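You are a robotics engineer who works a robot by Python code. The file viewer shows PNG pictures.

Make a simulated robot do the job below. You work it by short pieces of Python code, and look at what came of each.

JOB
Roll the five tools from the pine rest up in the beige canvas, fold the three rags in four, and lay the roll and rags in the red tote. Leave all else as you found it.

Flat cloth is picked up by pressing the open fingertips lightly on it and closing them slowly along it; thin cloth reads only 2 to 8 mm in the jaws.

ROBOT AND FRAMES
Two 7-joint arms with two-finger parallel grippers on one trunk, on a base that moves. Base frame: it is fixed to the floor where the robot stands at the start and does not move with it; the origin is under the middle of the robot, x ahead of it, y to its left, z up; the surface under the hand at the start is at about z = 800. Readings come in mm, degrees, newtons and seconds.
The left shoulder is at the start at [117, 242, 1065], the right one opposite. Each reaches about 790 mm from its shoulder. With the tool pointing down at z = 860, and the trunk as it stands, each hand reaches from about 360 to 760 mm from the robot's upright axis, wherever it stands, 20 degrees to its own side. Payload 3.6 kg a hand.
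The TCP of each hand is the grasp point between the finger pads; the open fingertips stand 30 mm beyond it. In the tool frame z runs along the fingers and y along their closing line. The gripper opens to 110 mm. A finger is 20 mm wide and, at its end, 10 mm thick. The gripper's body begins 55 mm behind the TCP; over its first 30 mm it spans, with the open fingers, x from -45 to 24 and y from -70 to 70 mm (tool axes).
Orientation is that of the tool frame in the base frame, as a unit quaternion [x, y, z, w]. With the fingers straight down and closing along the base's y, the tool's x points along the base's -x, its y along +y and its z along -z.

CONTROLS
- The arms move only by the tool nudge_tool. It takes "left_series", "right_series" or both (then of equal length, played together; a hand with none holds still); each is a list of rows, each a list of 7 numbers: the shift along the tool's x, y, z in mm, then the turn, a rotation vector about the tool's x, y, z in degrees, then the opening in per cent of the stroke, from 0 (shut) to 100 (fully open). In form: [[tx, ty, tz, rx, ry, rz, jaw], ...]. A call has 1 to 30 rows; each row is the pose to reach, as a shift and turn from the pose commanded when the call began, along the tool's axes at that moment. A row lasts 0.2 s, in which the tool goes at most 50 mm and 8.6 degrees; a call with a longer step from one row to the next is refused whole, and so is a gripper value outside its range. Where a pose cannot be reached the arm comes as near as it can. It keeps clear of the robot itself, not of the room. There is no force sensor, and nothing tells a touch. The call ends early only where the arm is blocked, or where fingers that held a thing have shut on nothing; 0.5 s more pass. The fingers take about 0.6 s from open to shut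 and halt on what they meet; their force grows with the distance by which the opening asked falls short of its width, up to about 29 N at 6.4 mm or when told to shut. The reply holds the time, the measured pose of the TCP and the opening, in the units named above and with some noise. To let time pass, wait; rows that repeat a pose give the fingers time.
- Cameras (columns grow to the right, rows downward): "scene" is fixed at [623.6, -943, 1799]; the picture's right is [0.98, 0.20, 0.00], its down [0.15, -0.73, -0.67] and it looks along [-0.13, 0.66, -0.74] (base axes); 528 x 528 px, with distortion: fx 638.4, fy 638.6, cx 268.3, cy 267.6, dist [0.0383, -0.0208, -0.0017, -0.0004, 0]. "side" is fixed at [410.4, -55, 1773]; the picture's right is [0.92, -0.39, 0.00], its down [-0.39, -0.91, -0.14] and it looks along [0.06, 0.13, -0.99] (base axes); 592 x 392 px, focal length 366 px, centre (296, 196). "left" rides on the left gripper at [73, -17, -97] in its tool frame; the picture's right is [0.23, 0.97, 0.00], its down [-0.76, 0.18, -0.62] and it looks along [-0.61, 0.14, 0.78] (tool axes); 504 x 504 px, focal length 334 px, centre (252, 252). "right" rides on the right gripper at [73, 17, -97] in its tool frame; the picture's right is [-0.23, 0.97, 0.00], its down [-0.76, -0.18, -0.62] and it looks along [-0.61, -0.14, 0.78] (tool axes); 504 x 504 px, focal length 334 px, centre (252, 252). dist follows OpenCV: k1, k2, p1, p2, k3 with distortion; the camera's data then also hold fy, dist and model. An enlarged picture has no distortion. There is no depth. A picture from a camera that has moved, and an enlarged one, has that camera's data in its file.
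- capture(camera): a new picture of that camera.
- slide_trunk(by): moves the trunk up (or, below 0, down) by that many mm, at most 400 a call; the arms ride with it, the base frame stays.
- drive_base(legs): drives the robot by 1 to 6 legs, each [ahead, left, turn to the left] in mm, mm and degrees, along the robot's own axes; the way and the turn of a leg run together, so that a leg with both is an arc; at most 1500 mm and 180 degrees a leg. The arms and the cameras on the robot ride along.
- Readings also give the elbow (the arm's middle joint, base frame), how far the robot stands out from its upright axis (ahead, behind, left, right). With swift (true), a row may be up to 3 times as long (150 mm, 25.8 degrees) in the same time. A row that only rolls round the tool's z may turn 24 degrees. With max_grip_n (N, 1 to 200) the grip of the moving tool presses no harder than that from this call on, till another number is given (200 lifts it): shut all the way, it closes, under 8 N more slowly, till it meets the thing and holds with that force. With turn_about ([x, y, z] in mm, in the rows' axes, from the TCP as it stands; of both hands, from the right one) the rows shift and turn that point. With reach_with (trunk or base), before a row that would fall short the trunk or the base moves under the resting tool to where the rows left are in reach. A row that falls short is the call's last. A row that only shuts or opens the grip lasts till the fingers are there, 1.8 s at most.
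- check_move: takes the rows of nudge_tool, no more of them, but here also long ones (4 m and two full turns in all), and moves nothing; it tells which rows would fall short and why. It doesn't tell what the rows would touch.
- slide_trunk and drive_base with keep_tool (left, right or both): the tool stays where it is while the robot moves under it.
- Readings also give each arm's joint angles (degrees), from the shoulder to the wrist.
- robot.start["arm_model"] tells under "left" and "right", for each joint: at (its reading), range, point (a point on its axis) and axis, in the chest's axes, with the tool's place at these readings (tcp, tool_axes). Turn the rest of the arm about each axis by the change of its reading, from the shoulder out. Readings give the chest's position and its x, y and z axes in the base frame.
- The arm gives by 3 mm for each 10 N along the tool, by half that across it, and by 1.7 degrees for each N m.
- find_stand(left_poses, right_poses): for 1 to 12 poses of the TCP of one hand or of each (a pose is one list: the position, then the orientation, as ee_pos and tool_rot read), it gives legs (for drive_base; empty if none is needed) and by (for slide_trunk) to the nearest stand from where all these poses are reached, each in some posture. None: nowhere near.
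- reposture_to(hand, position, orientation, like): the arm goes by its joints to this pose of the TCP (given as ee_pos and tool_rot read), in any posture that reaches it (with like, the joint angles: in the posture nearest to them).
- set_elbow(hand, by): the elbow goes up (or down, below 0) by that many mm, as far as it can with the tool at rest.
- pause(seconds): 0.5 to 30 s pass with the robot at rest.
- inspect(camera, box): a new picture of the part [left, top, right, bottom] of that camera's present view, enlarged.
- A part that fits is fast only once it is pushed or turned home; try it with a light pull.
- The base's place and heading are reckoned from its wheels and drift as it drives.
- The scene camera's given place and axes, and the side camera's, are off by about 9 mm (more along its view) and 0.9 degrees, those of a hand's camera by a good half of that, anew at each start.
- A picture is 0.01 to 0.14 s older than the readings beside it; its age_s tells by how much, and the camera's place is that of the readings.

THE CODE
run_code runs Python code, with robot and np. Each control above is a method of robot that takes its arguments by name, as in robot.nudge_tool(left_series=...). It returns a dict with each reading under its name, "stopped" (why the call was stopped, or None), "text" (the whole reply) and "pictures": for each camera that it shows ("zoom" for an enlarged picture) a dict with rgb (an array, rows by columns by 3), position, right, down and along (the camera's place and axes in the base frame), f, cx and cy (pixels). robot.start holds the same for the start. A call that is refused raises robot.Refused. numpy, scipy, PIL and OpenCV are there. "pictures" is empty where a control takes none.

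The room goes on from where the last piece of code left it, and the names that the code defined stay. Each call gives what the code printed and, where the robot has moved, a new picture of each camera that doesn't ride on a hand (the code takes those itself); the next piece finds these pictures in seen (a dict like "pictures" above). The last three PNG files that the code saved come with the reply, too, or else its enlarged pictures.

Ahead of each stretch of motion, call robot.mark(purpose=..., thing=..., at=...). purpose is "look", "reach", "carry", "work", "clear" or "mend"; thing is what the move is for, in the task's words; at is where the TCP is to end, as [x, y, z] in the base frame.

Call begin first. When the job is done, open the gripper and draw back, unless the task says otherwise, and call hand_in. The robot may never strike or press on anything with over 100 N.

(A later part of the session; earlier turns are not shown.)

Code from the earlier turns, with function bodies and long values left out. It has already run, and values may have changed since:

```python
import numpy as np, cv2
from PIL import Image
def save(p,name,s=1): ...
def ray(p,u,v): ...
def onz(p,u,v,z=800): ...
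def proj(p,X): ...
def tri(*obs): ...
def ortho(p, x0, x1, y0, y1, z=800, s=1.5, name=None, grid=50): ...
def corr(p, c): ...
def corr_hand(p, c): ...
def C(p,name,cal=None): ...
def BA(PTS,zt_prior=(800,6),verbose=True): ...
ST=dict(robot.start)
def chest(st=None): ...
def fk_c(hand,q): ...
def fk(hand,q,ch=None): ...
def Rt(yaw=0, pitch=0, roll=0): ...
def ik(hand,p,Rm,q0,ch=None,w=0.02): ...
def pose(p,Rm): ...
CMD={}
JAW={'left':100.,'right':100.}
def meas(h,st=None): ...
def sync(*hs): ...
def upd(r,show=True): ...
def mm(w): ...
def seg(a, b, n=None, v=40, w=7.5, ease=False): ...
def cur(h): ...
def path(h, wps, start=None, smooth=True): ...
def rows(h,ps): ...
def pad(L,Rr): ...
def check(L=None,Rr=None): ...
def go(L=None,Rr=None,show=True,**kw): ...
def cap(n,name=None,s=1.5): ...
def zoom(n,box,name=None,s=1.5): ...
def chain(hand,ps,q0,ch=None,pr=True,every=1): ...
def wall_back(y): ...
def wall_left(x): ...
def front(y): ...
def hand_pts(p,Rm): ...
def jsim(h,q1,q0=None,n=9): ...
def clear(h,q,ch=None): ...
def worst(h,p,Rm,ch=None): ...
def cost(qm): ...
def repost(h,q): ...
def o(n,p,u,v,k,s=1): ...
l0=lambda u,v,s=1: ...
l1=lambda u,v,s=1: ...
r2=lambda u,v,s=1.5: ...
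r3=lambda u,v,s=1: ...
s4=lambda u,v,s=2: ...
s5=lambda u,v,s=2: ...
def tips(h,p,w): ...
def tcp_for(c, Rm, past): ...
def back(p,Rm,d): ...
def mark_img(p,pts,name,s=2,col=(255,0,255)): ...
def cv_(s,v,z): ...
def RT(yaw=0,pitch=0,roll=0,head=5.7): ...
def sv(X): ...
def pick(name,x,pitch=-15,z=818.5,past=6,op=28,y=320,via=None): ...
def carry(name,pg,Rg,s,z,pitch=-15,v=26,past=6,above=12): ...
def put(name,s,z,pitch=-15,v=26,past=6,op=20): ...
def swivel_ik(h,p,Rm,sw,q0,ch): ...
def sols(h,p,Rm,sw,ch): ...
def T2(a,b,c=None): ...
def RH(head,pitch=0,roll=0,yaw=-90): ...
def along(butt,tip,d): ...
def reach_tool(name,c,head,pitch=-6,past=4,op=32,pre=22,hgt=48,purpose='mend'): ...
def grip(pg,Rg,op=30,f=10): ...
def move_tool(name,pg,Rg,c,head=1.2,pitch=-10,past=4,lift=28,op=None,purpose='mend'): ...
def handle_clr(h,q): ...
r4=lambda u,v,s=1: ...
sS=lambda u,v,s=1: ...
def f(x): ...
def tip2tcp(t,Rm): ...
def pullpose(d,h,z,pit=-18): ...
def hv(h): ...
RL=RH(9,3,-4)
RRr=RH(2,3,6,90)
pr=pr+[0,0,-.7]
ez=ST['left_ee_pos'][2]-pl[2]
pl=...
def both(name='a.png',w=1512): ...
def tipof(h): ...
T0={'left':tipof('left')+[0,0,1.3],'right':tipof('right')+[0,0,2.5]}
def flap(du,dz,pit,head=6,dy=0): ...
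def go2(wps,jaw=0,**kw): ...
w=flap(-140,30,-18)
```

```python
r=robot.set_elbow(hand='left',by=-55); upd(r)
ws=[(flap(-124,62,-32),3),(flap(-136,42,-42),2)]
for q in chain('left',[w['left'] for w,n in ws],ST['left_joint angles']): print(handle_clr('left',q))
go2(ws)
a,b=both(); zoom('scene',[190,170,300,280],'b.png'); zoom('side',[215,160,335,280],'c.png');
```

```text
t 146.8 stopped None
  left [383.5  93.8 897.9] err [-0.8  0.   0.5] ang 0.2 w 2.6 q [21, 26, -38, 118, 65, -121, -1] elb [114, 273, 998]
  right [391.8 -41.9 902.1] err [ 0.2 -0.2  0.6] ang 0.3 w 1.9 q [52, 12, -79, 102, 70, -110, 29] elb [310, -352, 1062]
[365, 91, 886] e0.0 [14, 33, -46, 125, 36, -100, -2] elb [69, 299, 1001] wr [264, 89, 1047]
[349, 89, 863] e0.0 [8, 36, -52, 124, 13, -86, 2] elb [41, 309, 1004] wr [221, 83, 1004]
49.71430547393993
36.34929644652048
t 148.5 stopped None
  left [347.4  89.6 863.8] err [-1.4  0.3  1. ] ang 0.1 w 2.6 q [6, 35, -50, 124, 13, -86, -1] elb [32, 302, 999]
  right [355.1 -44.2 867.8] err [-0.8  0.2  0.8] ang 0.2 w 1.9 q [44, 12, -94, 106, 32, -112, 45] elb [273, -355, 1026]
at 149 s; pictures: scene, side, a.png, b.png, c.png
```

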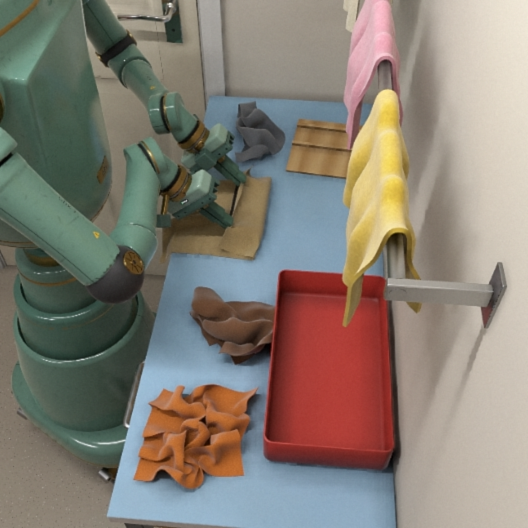

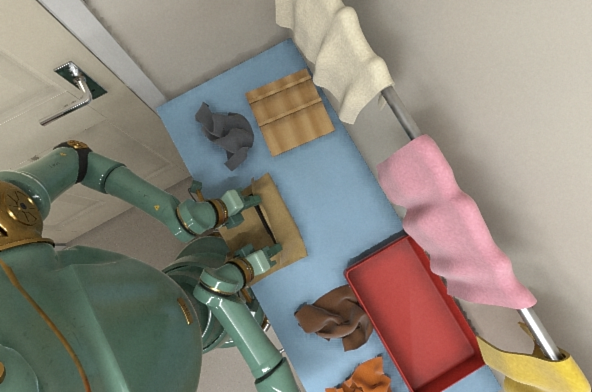

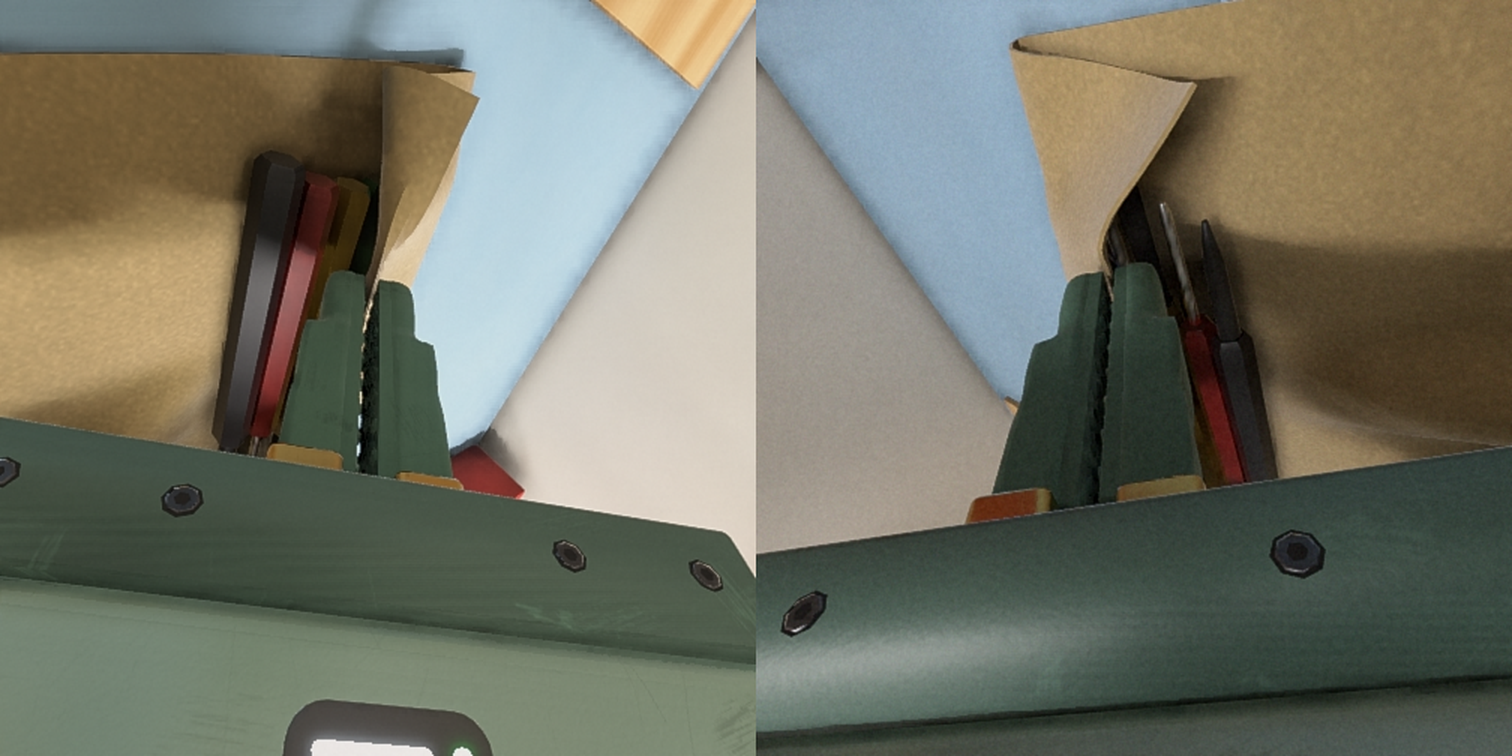

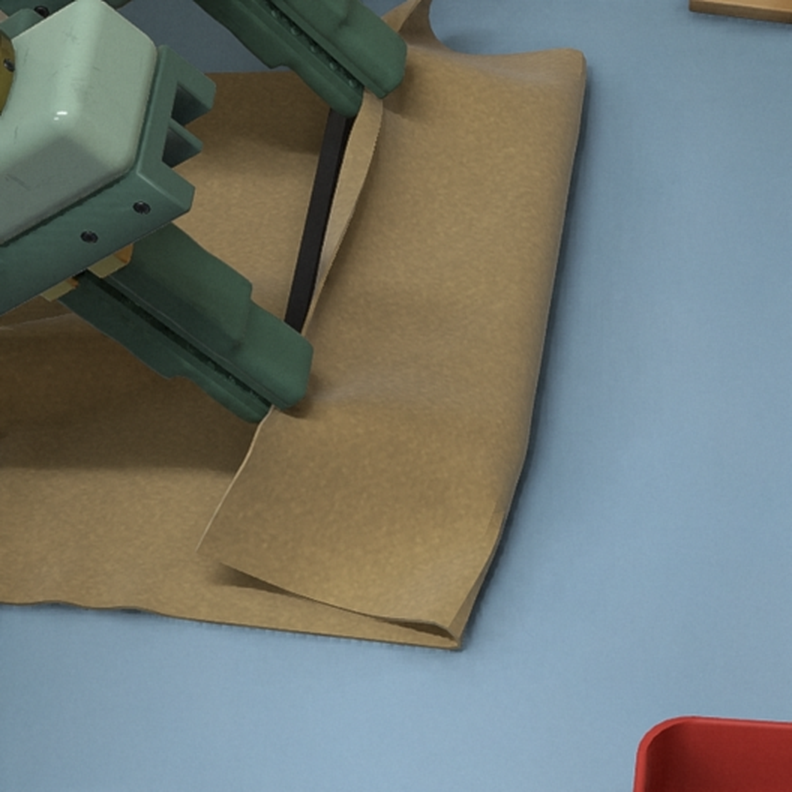

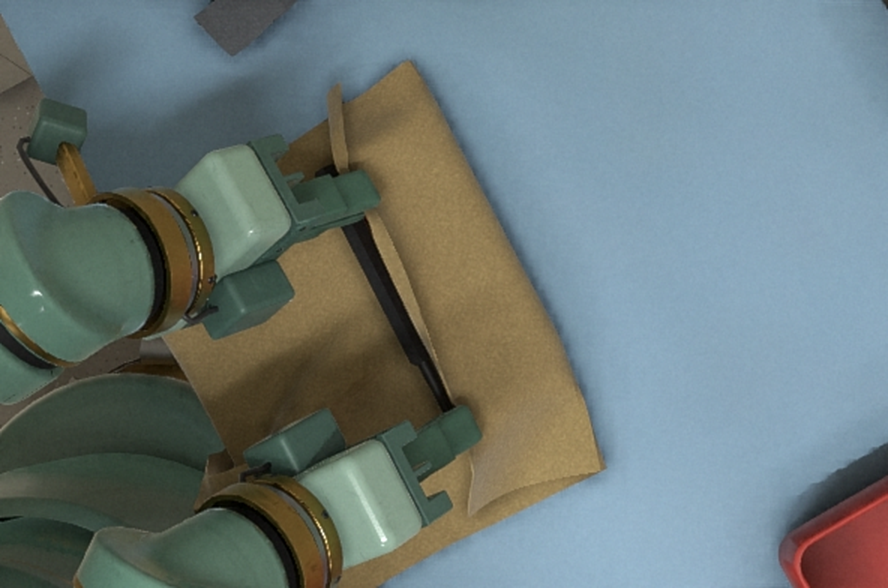

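```python
ws=[(flap(-147,30,-48),2),(flap(-153,21,-52),2)]
for q in chain('left',[w['left'] for w,n in ws],ST['left_joint angles']): print(handle_clr('left',q))
go2(ws)
a,b=both(); zoom('scene',[190,170,300,280],'b.png'); zoom('side',[215,160,335,280],'c.png');
```

```text
[336, 88, 849] e0.0 [3, 36, -53, 122, -2, -79, 4] elb [15, 304, 1000] wr [195, 78, 976]
[328, 87, 838] e0.0 [1, 36, -55, 119, -12, -75, 9] elb [6, 303, 1000] wr [179, 75, 955]
39.44431582164964
39.329595796758355
t 149.9 stopped None
  left [327.   86.9 838.8] err [-1.3  0.1  0.8] ang 0.1 w 2.6 q [0, 36, -55, 119, -12, -75, 8] elb [3, 302, 1000]
  right [335.  -46.3 842.8] err [-0.4 -0.2  0.6] ang 0.5 w 1.9 q [40, 10, -102, 102, 17, -112, 52] elb [251, -349, 1009]
at 151 s; pictures: scene, side, a.png, b.png, c.png
```

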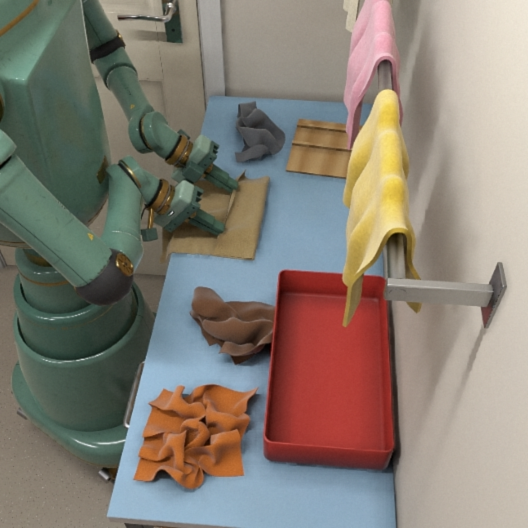

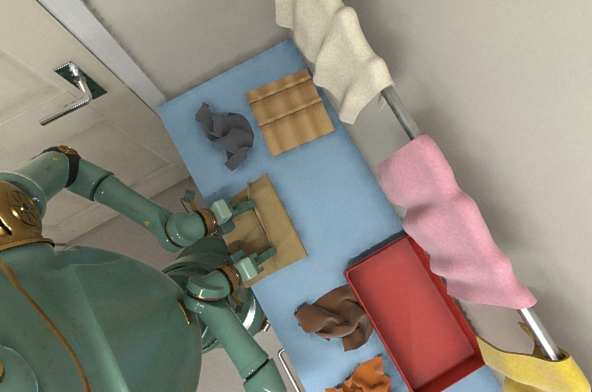

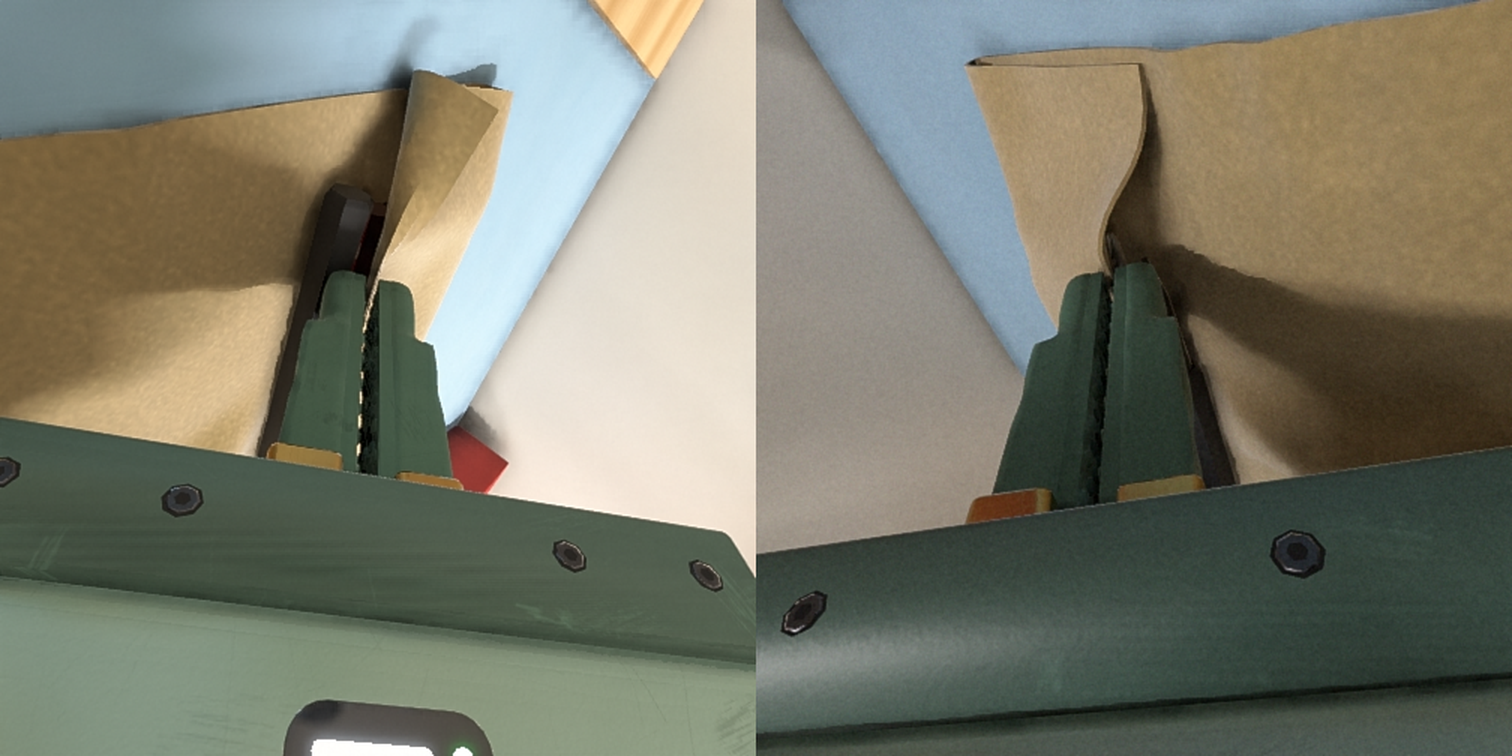

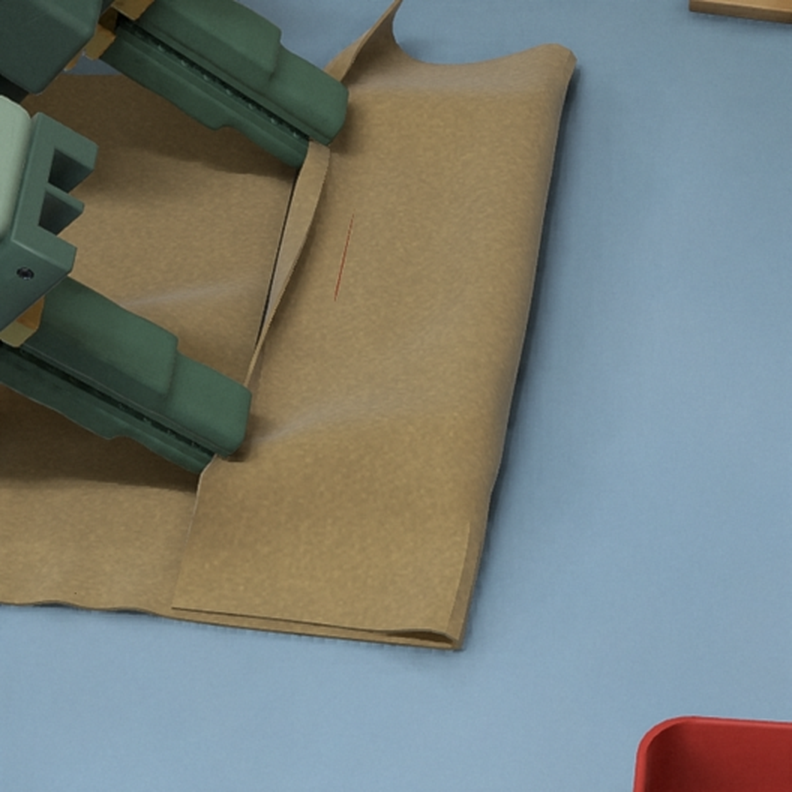

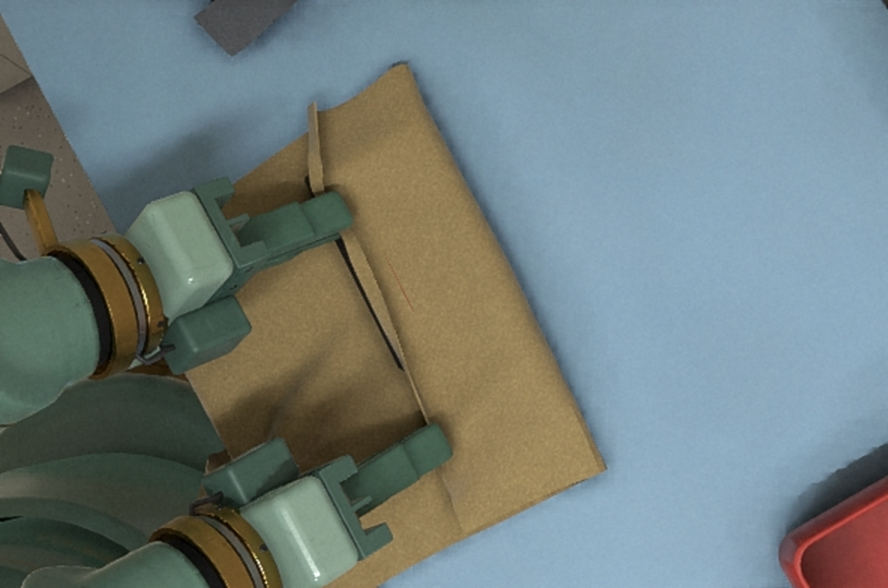

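```python
robot.mark(purpose='clear',thing='beige canvas',at=flap(-150,65,-20)['left'][0].tolist())
w1=flap(-156,21,-52); w2=flap(-178,21,-52); w3=flap(-170,55,-35)
L=path('left',[(w1['left'][0],w1['left'][1],12,2),(w2['left'][0],w2['left'][1],14,2),(w3['left'][0],w3['left'][1],40,3),([350,70,890],RH(6,-10),80,4)],smooth=False)
Rr=path('right',[(w1['right'][0],w1['right'][1],12,2),(w2['right'][0],w2['right'][1],14,2),(w3['right'][0]+[0,-10,0],w3['right'][1],40,3),([370,-130,895],RH(6,-10,20,90),80,4)],smooth=False)
print([round(handle_clr('left',q)) for q in chain('left',L,ST['left_joint angles'],pr=False)]); check(L,Rr)
go(L,Rr)
a,b=both(); ZS=zoom('scene',[180,160,300,280],'b.png'); ZD=zoom('side',[205,150,335,290],'c.png');
```

```text
[41, 41, 39, 38, 35, 37, 44, 62, 82, 103, 120]
check: right hand would fall short: row 5, 6, 7, 8 (row 5: the arm would meet the robot's body; short by 13.0 mm and 5.0 degrees; another posture of the arm reaches the last pose; with reach_with the robot looks for a place from which the rows are in reach)
t 152.2 stopped None
  left [307.5  84.8 852.2] err [-42.5  14.8 -37.8] ang 36.3 w 22.4 q [-2, 36, -52, 126, -2, -81, 4] elb [-6, 305, 1002]
  right [311.1 -49.9 844.2] err [-58.9  80.1 -50.8] ang 44.1 w 22.7 q [37, 10, -102, 104, 18, -117, 54] elb [238, -351, 1001]
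at 152 s; pictures: scene, side, a.png, b.png, c.png
```

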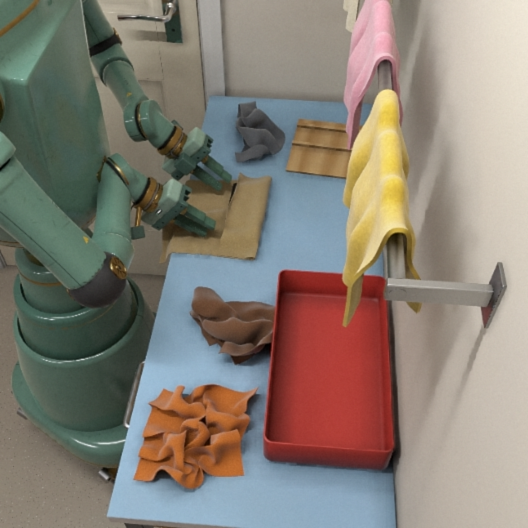

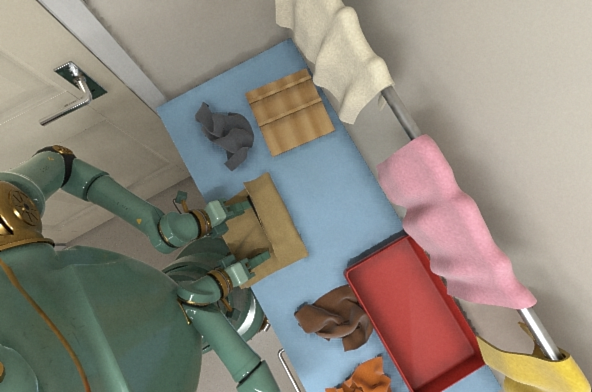

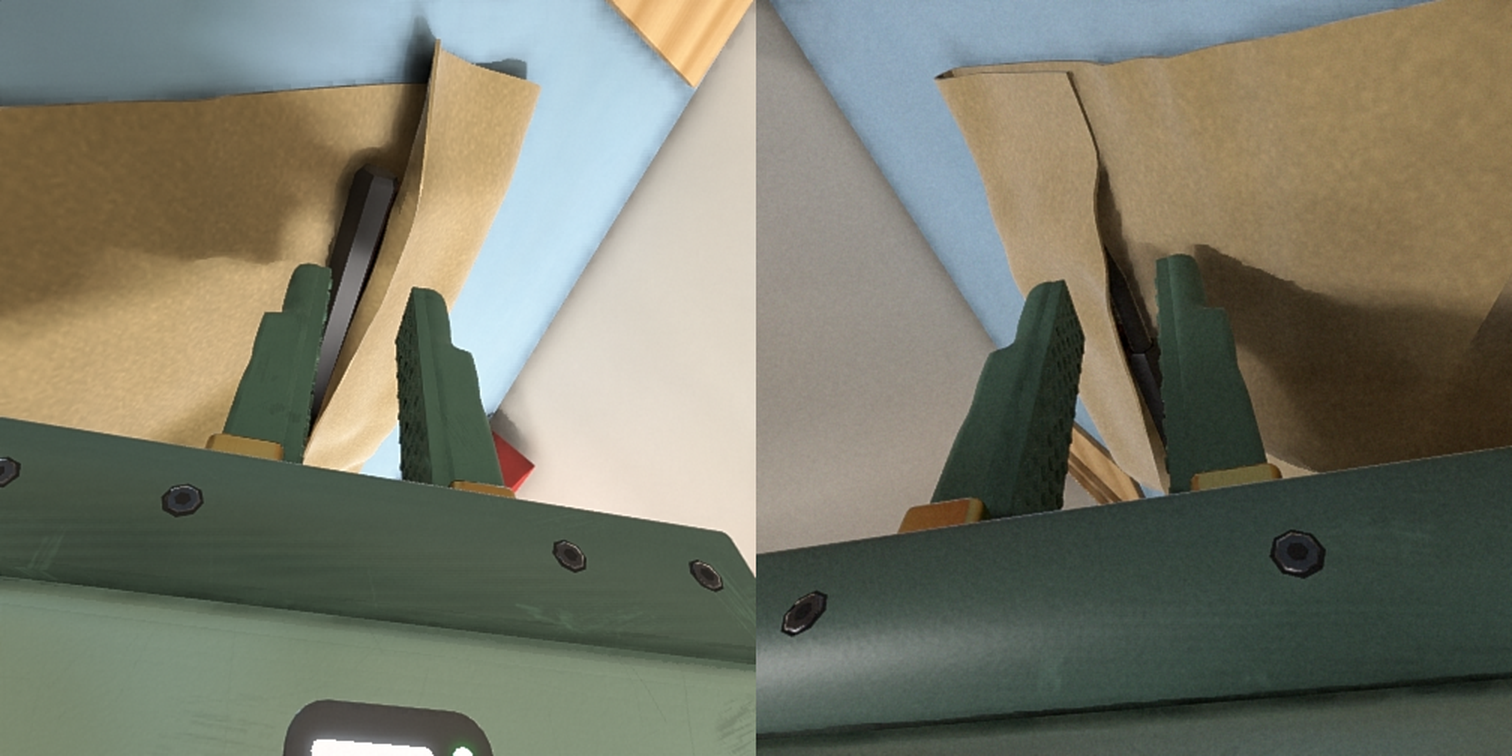

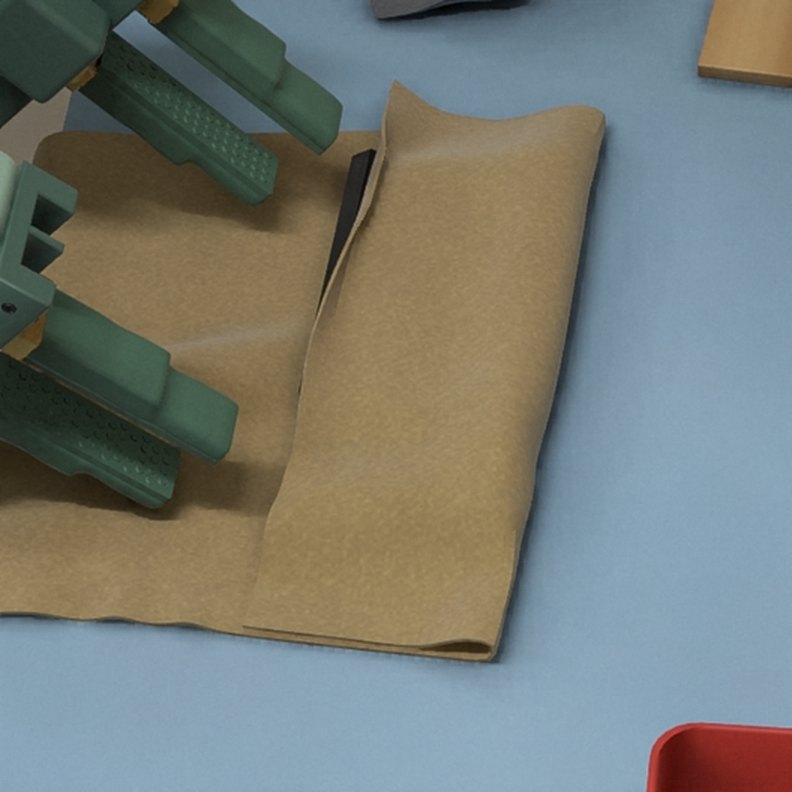

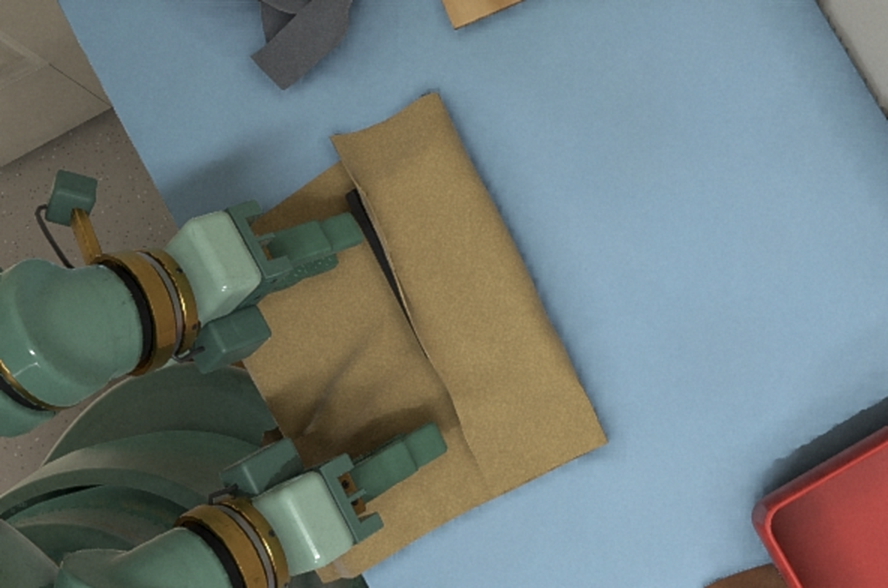

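```python
sync(); JAW['left']=mm(22.5); JAW['right']=mm(22.5)
_go=go
def go(L=None,Rr=None,show=True,**kw):
    r=_go(L,Rr,show,**kw)
    for h,x in(('left',L),('right',Rr)):
        if x and(np.linalg.norm(meas(h)[0]-CMD[h][0])>12 or np.degrees((meas(h)[1]*CMD[h][1].inv()).magnitude())>4):
            print('SHORT',h,meas(h)[0],CMD[h][0]); sync(); 
            for hh in JAW: JAW[hh]=JAW[hh] if JAW[hh]<1 else mm(ST[hh+'_gripper_width'])
            raise RuntimeError('short')
    return r
def ok(L=None,Rr=None):
    t=check(L,Rr)['text']; assert 'every row is in reach' in t
ortho(C(ZD,'side'),200,500,-130,200,z=812,s=2.8,grid=20,name='a.png')
robot.mark(purpose='reach',thing='canvas with the tools',at=[392,55,835])
L=path('left',[([345,75,885],RH(6,-28),60,3),([388,56,875],RH(5,-4),104,4)])
Rr=path('right',[([345,-85,885],RH(6,-32,12,90),40,3),([385,-150,890],RH(6,-6,25,90),70,4)])
ok(L,Rr); go(L,Rr)
a,b=both('b.png'); zoom('scene',[180,160,300,280],'c.png');
```

```text
check: every row is in reach
t 154.9 stopped None
  left [388.   57.1 874.8] err [ 0.   1.1 -0.2] ang 0.5 w 103.7 q [20, 8, -30, 105, 70, -143, -1] elb [129, 181, 974]
  right [ 385.7 -149.4  890.2] err [0.7 0.6 0.2] ang 0.4 w 69.4 q [92, 34, -128, 113, 68, -35, 14] elb [360, -464, 1233]
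at 155 s; pictures: scene, side, a.png, b.png, c.png
```

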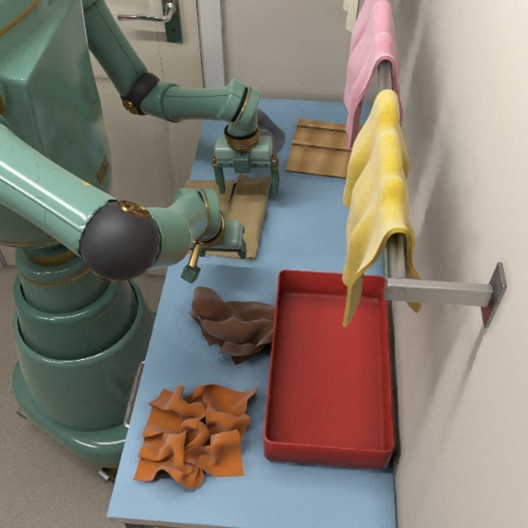

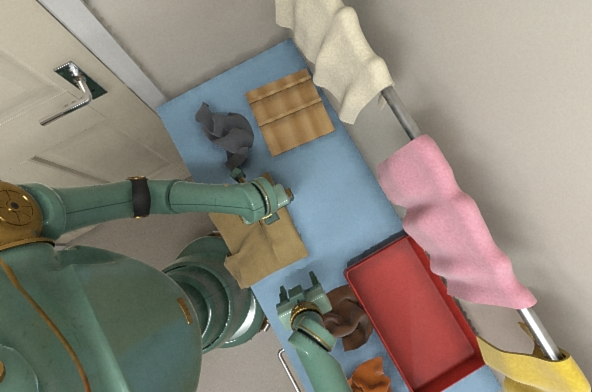

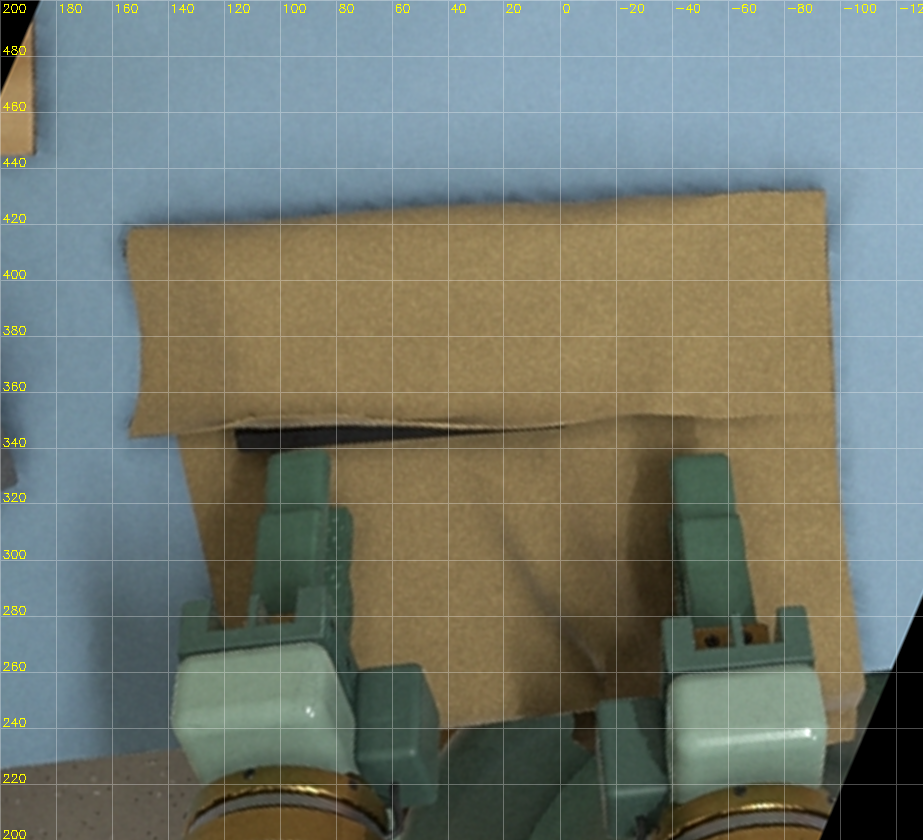

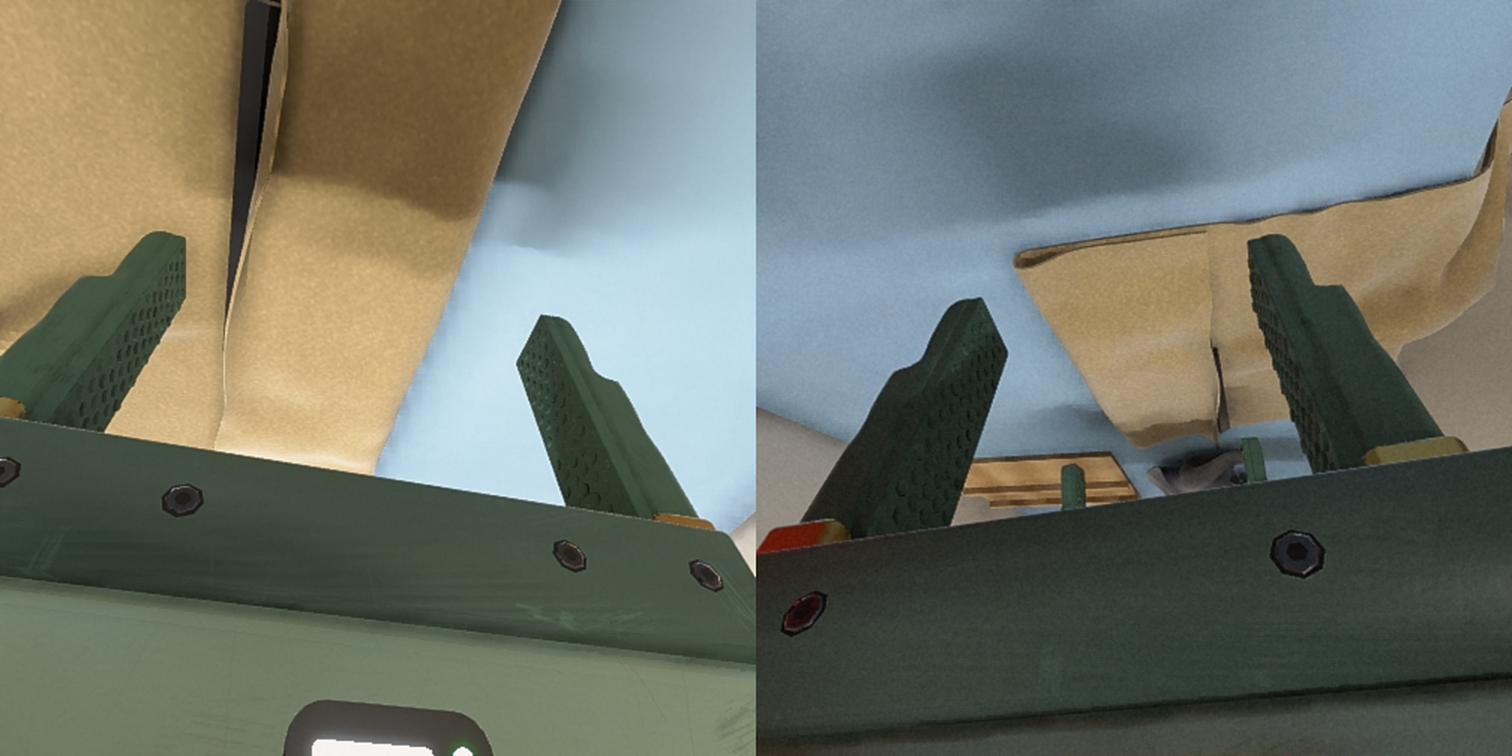

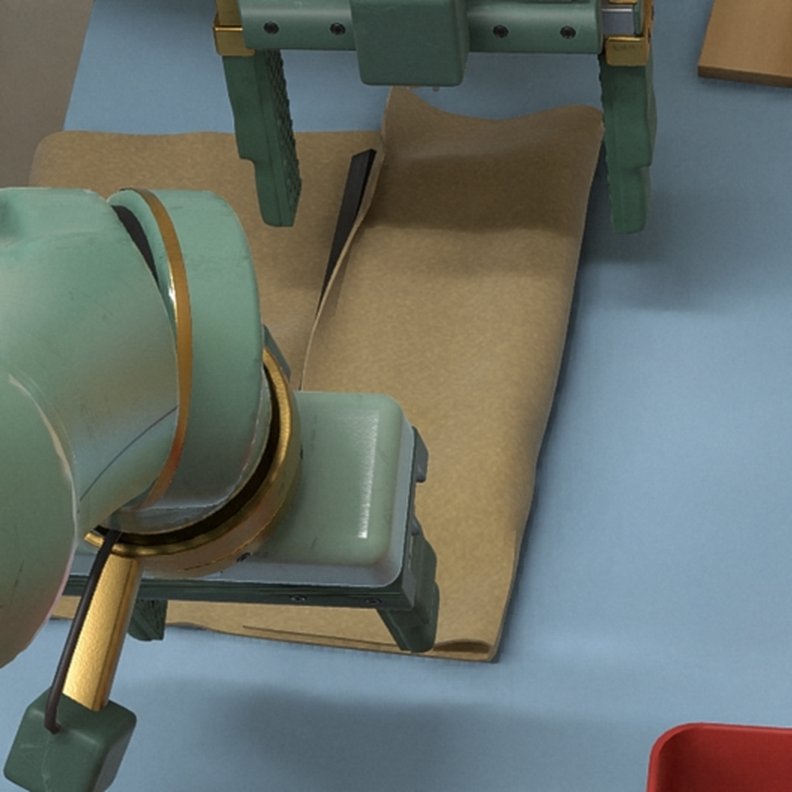

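```python
HD=4.5; RS=RH(HD,-1)
def sq(w,z=802.8,rear=429.5,y=56): return tip2tcp(np.array([rear,y+3,z])-hv(HD)*w/2,RS)
robot.mark(purpose='work',thing='canvas with the tools',at=sq(45).tolist())
go(path('left',[(sq(100)+[2,0,18],RS,102,2),(sq(100)+[1,0,0],RS,100,2)],smooth=False),show=False)
go(path('left',[(sq(68),RS,68,6)],smooth=False),max_grip_n=10)
a,b=both('b.png'); zoom('scene',[180,160,300,280],'c.png');
```

```text
t 157.7 stopped None
  left [395.5  57.  832.7] err [ 0.4  0.7 -0.1] ang 0.4 w 81.9 q [22, 9, -33, 95, 64, -130, -10] elb [136, 186, 978]
  right [ 386.  -149.5  889.6] err [ 1.   0.5 -0.4] ang 0.3 w 69.4 q [91, 33, -128, 113, 68, -35, 14] elb [360, -464, 1233]
at 159 s; pictures: scene, side, b.png, c.png
```

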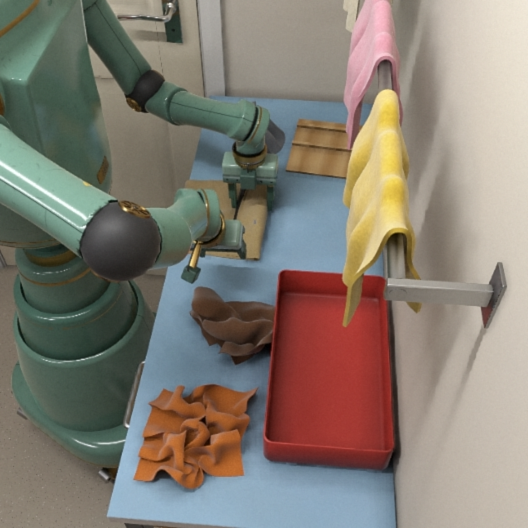

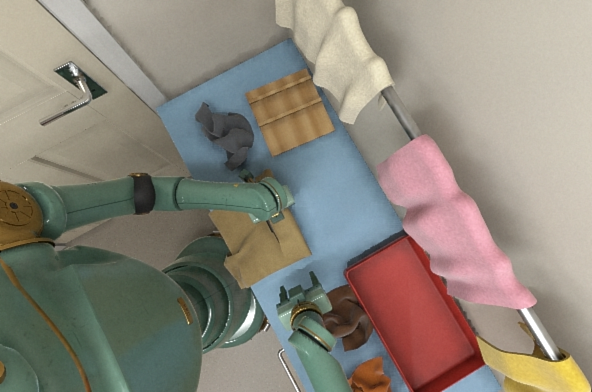

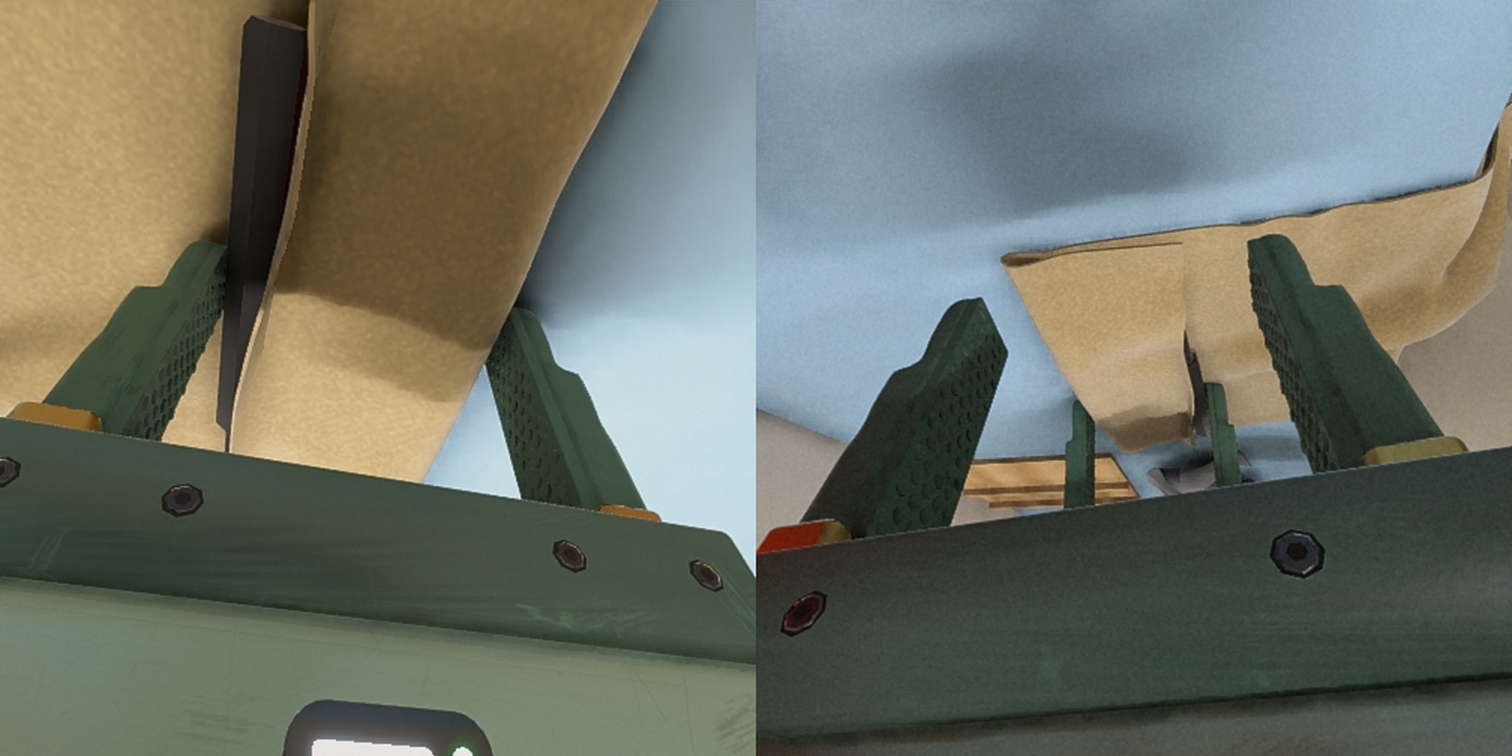

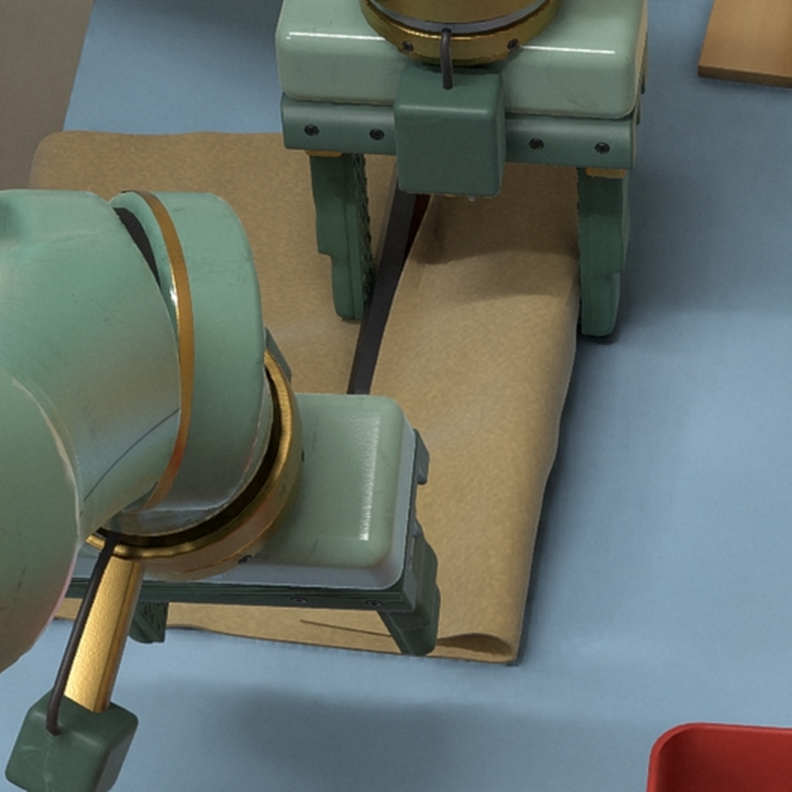

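```python
def posF(F,pit,w,head=None):
    # pose with the near finger's inner tip edge at F
    Rm=RH(HD if head is None else head,pit); c=Rm.apply([0,1,0]); c=c if c[0]>0 else -c
    return tip2tcp(np.array(F,float)+c*w/2,Rm),Rm
t=tipof('left'); F=t-hv(HD)*41; F[2]=804; print(F)
p,Rm=posF(F,-15,80)
go(path('left',[(p,Rm,62,5),(p,Rm,62,2)],smooth=False),max_grip_n=2)
a,b=both('b.png'); zoom('scene',[180,160,300,280],'c.png');
```

```text
[354.7  53.1 804. ]
t 160.5 stopped None
  left [385.3  55.2 844. ] err [-0.2 -0.3  0.7] ang 0.4 w 60.5 q [16, 15, -38, 108, 49, -116, -12] elb [101, 213, 972]
  right [ 386.  -149.5  889.5] err [ 1.   0.5 -0.5] ang 0.3 w 69.4 q [91, 33, -128, 113, 68, -35, 14] elb [360, -464, 1233]
at 160 s; pictures: scene, side, b.png, c.png
```

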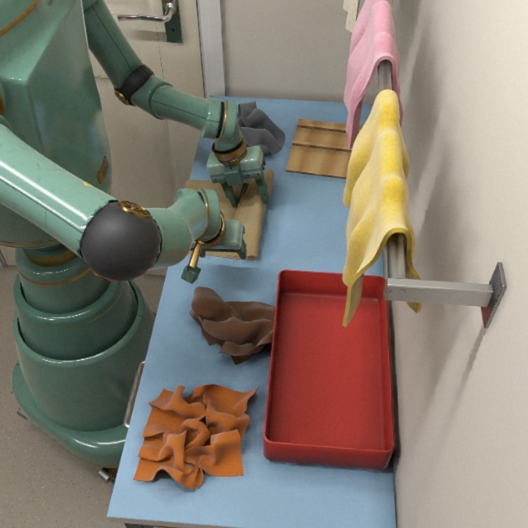

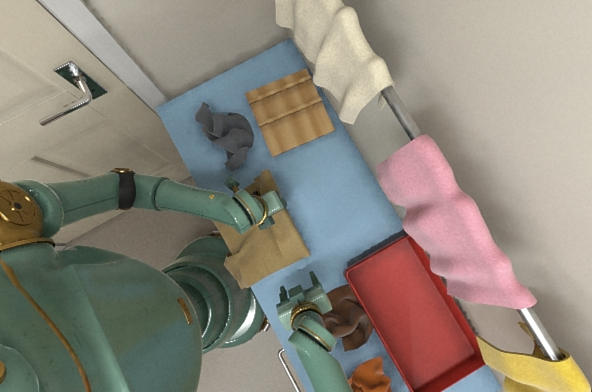

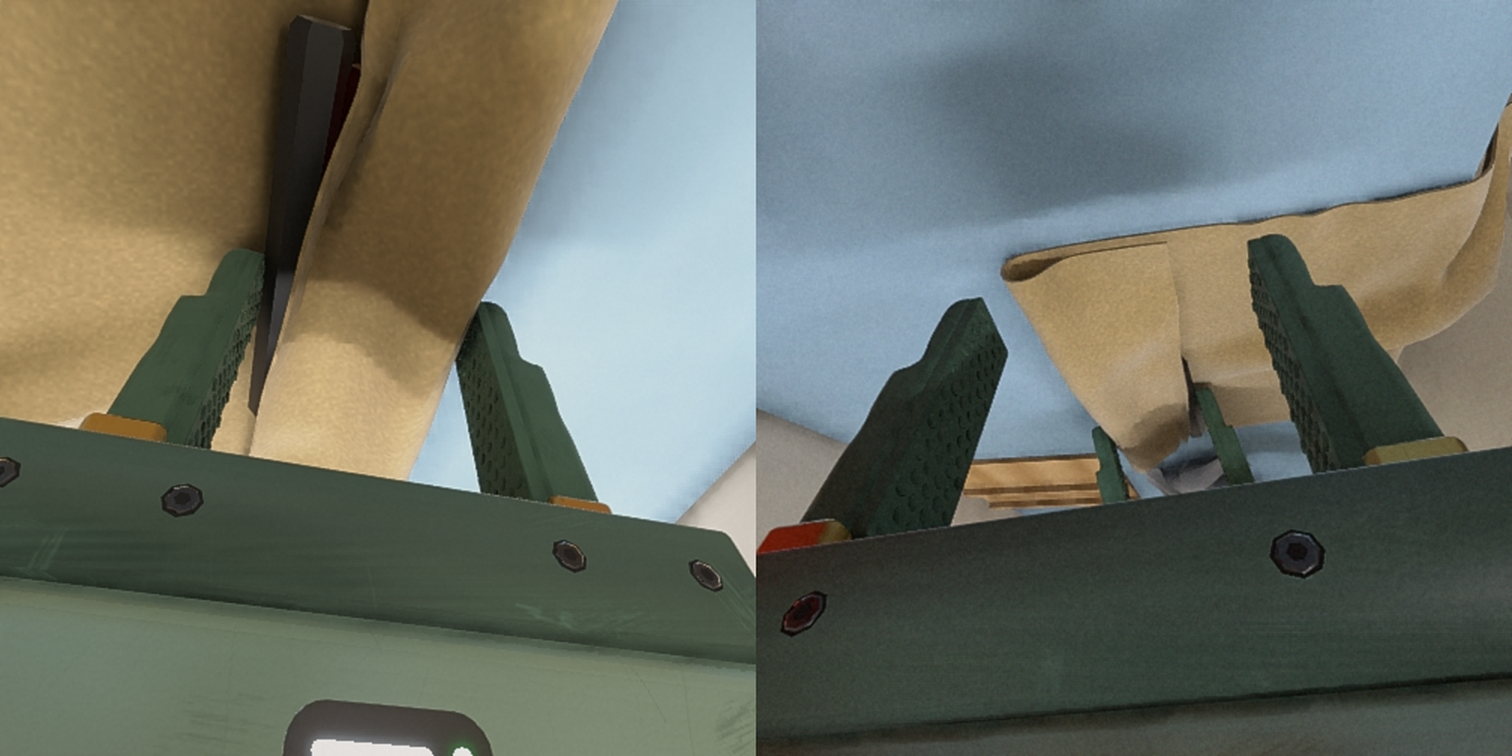

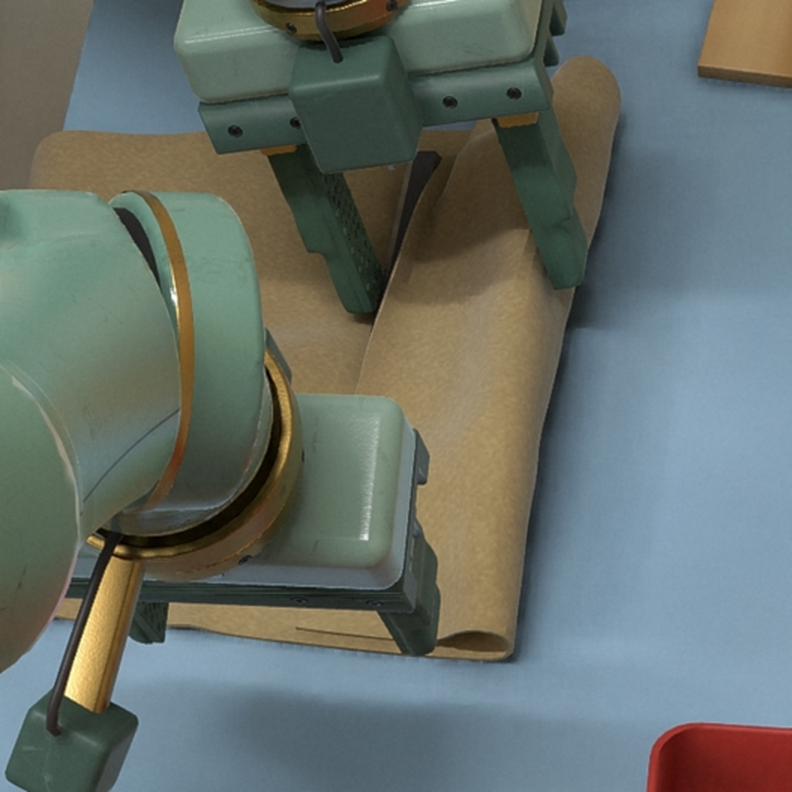

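```python
F=F+hv(HD)*10; F[2]=805.5
L=[]
for s in np.linspace(0,1,7)[1:]:
    w=60-14*s; p,Rm=posF(F,-15-11*s,w); L.append((p,Rm,mm(w-2)))
go(L+[L[-1]]*2,max_grip_n=3)
a,b=both('b.png'); zoom('scene',[180,160,300,280],'c.png'); zoom('side',[225,160,325,270],'a.png');
```

```text
t 162.1 stopped None
  left [372.3  54.2 842.5] err [ 0.1 -0.3 -0. ] ang 0.4 w 41.9 q [12, 20, -44, 114, 33, -103, -11] elb [72, 237, 973]
  right [ 386.1 -149.6  889.5] err [ 1.1  0.4 -0.5] ang 0.3 w 69.4 q [91, 33, -128, 113, 68, -35, 14] elb [360, -464, 1233]
at 162 s; pictures: scene, side, b.png, c.png, a.png
```

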